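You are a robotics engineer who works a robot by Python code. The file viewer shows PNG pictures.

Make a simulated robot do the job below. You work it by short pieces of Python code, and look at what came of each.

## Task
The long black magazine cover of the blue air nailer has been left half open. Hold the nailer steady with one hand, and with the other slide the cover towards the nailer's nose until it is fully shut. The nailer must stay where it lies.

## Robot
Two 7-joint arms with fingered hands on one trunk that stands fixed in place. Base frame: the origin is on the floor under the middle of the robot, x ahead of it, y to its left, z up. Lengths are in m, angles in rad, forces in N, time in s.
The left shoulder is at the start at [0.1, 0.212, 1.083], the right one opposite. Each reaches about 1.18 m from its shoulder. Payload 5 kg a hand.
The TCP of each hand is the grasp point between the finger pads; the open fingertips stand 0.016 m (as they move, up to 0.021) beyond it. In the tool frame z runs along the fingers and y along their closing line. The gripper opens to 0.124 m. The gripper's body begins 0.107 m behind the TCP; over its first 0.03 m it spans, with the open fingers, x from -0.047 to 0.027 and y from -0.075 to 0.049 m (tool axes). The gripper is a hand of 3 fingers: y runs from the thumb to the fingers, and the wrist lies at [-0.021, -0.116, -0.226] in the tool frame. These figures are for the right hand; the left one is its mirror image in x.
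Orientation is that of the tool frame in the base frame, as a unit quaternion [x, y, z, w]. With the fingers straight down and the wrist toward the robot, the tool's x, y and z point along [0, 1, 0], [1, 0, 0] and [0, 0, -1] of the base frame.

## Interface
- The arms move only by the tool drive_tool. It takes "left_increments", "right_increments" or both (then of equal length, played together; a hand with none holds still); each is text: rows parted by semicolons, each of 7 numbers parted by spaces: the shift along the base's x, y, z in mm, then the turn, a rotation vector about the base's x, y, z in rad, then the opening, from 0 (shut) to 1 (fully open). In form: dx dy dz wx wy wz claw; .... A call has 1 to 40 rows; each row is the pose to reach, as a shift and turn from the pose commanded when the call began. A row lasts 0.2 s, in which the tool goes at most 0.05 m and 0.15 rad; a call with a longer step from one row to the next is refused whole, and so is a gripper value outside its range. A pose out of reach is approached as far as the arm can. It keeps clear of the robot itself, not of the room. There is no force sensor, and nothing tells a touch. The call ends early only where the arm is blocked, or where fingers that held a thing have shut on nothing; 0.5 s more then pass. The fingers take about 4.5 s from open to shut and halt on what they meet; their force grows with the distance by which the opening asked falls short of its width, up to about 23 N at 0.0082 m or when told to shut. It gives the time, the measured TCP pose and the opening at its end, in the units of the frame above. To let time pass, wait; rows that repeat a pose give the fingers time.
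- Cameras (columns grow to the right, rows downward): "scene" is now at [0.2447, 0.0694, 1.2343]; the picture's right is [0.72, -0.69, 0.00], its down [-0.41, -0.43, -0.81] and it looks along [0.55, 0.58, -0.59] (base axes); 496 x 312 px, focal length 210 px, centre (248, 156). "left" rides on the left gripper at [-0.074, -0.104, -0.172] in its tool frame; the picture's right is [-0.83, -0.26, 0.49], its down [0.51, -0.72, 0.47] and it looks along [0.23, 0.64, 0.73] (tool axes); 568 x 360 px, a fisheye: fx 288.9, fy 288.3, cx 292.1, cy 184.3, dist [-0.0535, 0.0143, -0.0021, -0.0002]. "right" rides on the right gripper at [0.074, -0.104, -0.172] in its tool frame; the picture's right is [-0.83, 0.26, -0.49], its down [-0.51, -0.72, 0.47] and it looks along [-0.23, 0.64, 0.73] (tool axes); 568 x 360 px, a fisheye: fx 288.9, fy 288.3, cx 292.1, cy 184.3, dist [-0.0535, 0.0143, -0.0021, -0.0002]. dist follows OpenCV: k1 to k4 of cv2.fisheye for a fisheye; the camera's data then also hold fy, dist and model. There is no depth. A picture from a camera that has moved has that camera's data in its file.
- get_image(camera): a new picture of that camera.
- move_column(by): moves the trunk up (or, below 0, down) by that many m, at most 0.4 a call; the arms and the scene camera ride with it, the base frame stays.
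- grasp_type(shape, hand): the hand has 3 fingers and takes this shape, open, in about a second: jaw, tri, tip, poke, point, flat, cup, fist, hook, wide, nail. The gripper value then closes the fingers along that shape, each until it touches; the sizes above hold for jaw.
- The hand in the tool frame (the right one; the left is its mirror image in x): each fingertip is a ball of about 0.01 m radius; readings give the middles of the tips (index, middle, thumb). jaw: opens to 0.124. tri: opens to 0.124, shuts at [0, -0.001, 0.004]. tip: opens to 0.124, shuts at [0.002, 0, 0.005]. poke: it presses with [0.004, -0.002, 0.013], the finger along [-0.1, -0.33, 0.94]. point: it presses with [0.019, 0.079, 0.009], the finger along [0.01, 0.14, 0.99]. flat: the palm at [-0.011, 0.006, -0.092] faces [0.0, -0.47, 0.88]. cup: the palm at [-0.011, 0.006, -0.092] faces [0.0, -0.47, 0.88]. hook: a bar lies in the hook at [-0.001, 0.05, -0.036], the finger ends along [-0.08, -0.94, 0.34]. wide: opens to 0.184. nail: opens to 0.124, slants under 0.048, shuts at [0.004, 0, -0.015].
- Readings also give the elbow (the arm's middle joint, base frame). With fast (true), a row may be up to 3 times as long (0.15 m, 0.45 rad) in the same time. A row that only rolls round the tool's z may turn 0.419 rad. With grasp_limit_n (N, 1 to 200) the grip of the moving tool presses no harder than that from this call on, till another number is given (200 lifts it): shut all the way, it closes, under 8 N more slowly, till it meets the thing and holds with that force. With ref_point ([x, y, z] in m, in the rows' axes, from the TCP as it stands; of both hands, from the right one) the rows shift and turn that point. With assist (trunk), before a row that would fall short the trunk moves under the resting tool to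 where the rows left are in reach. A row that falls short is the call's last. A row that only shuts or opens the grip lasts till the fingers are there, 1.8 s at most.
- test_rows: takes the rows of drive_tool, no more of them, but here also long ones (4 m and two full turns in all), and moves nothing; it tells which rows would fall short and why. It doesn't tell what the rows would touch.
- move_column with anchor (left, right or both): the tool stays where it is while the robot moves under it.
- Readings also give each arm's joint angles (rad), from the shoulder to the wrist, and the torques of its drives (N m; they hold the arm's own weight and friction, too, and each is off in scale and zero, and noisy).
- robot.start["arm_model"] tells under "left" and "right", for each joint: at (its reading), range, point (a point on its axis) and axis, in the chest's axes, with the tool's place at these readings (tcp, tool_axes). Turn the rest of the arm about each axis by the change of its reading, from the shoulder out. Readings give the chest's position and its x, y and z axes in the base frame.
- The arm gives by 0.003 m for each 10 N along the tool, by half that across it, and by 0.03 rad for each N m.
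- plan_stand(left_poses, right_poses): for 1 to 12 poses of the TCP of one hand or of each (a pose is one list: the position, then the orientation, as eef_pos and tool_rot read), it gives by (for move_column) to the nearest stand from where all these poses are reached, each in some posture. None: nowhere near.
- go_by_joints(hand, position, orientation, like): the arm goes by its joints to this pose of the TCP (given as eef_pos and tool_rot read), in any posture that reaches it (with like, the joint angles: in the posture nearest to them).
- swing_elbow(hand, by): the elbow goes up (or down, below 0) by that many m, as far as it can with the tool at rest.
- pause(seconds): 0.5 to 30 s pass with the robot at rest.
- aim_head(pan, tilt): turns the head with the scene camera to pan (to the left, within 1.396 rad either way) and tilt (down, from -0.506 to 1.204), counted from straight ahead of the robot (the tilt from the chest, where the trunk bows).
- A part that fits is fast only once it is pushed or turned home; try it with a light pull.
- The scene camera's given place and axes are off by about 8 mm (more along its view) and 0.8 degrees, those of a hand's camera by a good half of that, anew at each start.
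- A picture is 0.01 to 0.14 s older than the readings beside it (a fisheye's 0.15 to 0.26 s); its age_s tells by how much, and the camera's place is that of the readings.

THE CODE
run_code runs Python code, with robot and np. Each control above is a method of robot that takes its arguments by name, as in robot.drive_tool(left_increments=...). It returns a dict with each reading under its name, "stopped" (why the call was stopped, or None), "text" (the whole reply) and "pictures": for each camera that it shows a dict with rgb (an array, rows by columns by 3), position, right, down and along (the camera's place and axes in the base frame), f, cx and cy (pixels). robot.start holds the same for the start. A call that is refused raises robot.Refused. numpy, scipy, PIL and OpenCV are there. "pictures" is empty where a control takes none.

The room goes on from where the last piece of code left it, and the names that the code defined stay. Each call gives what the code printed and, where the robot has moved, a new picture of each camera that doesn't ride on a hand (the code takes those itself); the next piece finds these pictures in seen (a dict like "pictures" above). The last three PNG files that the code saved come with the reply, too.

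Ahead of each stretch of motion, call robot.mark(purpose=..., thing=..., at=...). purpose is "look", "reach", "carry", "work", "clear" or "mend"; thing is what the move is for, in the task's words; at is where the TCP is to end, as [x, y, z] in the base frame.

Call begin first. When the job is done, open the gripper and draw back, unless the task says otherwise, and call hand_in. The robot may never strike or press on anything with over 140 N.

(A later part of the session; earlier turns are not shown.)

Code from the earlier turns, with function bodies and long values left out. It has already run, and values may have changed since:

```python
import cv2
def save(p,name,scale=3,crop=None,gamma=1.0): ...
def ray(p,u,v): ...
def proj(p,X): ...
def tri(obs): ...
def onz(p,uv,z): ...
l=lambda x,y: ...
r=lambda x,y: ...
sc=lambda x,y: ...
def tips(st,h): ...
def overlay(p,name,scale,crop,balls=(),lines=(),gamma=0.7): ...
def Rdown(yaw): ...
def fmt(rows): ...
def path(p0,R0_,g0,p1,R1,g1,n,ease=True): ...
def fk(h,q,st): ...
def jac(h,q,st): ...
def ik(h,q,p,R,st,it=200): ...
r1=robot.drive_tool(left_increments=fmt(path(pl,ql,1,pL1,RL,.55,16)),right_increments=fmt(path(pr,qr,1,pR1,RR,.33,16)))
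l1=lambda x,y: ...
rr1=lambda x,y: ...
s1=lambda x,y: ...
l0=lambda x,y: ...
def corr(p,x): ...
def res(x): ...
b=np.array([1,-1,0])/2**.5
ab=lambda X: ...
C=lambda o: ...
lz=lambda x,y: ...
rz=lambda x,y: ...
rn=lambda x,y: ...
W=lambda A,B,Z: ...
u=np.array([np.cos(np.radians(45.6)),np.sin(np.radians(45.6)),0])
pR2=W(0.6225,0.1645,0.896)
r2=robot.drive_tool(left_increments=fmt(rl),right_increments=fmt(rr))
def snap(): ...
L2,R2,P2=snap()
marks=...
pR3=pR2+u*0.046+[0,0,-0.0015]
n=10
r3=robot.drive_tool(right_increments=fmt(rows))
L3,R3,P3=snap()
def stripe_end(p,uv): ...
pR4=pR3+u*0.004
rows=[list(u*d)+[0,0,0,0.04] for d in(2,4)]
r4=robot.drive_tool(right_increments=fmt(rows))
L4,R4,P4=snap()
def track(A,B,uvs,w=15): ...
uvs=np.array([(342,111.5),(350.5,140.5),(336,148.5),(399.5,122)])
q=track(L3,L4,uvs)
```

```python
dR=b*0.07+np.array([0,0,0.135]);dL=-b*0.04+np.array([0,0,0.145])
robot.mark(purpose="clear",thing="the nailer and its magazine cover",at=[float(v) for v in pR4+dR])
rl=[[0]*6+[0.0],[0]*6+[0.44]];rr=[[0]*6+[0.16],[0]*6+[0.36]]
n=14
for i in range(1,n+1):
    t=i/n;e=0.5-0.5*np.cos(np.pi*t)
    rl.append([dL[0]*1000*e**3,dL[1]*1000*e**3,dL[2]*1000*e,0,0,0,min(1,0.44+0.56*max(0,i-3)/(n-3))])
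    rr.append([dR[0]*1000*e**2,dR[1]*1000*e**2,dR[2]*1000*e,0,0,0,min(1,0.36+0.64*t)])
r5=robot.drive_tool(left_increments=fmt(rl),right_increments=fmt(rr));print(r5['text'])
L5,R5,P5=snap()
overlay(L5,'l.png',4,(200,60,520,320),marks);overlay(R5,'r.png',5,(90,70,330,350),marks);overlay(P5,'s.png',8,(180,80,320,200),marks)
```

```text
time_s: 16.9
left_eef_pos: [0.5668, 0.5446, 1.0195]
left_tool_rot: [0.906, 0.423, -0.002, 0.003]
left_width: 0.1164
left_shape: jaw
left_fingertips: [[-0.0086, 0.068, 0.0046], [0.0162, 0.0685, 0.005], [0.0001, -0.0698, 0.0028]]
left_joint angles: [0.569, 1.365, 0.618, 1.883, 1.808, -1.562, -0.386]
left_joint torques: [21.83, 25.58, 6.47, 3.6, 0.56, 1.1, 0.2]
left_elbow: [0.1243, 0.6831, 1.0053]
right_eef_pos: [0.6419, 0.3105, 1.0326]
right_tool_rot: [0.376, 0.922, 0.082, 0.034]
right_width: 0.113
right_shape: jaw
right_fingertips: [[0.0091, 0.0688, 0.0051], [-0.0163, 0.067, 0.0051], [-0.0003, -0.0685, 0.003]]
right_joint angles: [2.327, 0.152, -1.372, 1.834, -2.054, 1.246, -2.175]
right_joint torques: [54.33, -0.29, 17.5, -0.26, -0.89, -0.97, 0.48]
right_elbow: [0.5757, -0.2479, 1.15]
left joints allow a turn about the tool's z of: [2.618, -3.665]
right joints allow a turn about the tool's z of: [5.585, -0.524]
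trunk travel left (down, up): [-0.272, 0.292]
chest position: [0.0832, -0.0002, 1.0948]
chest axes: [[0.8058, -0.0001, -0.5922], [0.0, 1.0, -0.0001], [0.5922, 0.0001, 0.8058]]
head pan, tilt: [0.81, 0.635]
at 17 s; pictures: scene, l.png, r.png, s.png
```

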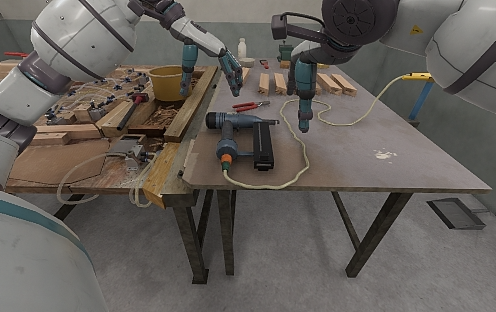

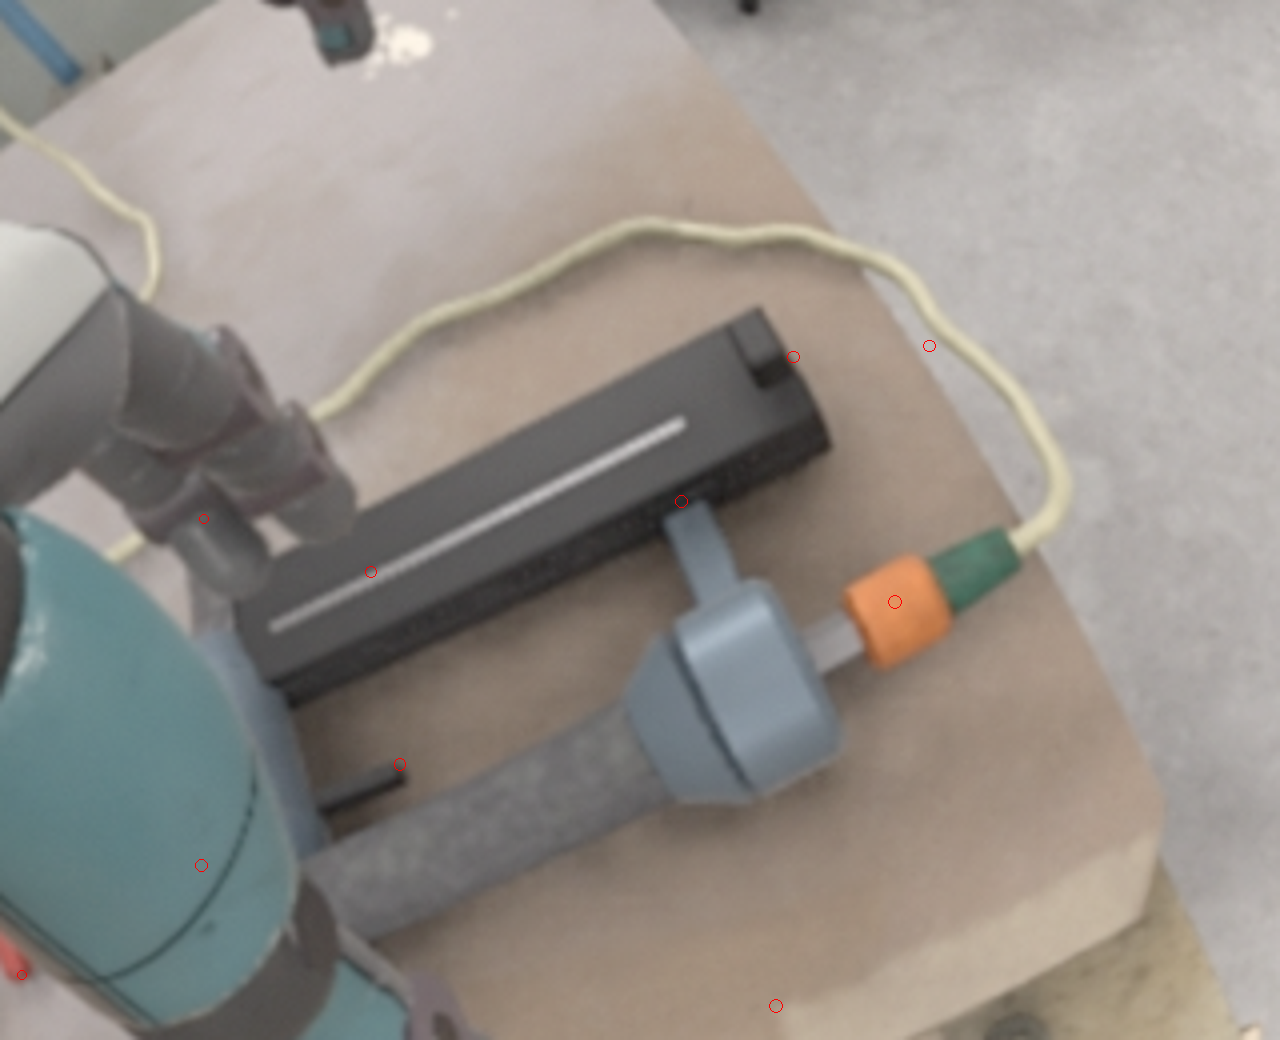

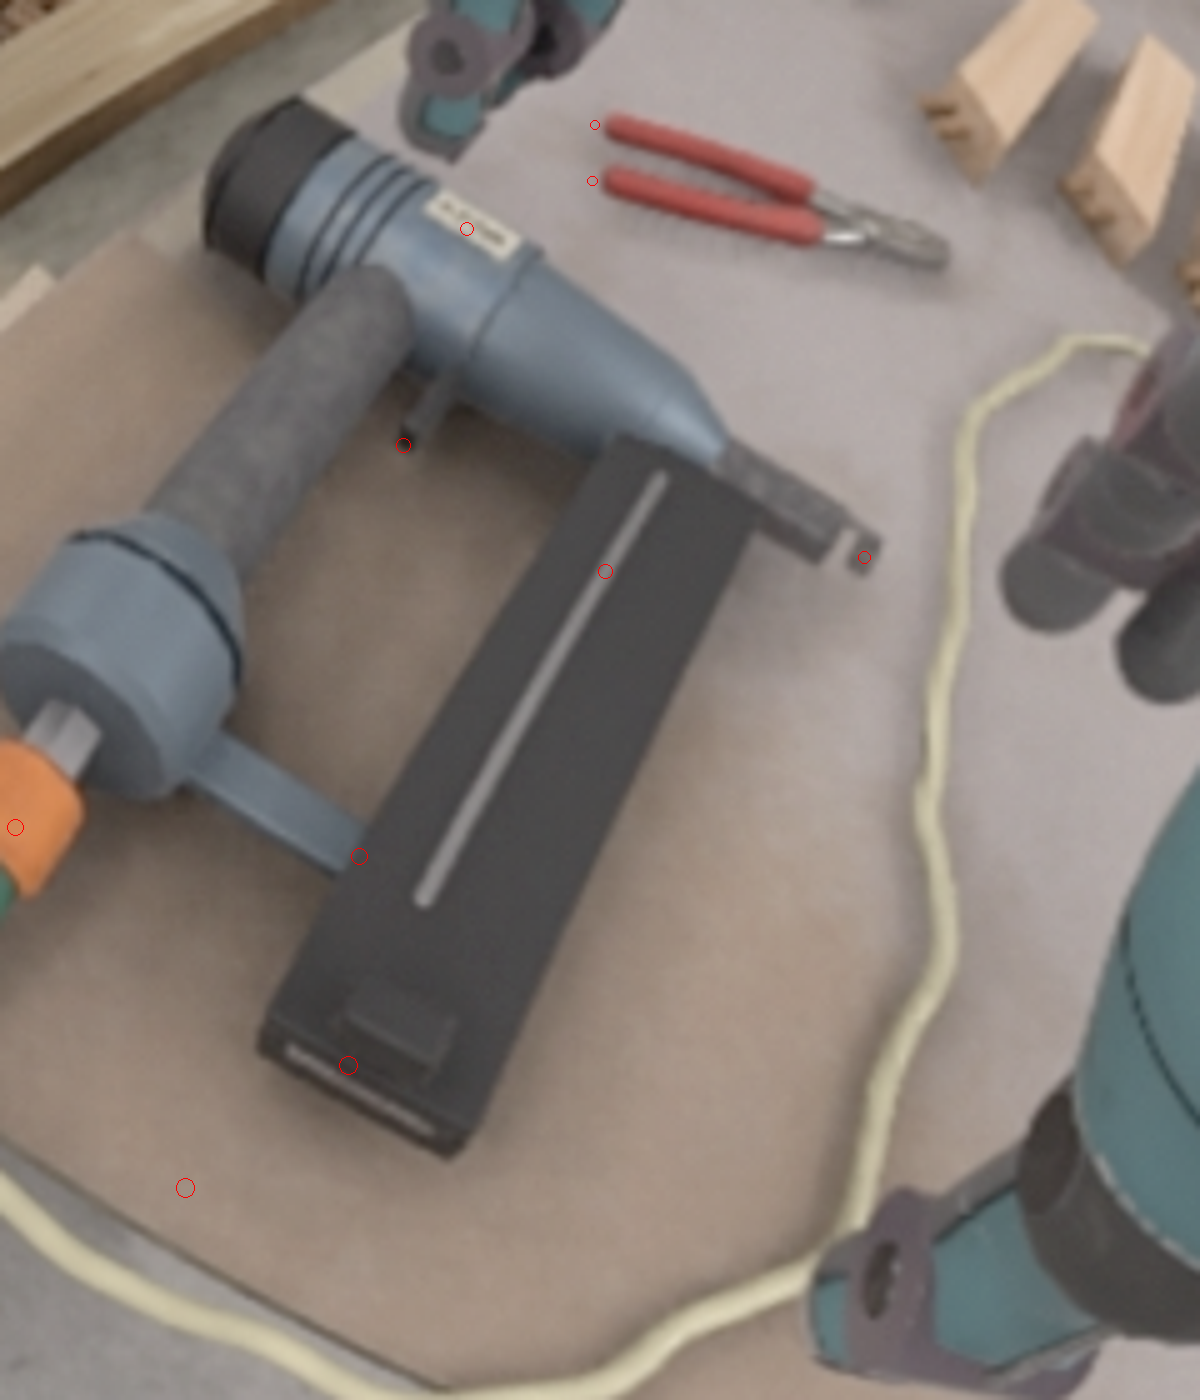

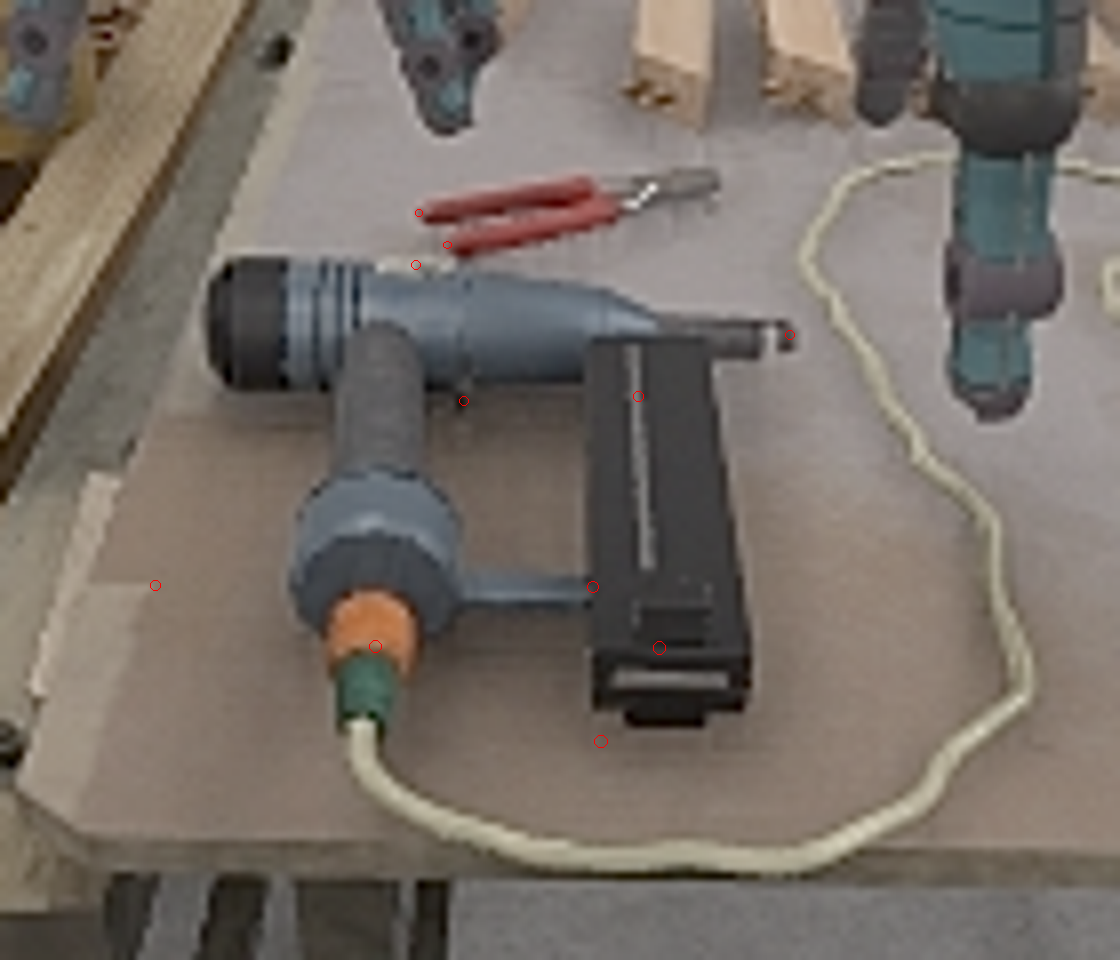

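Request:
hand_in()

```text
Handed in.
```

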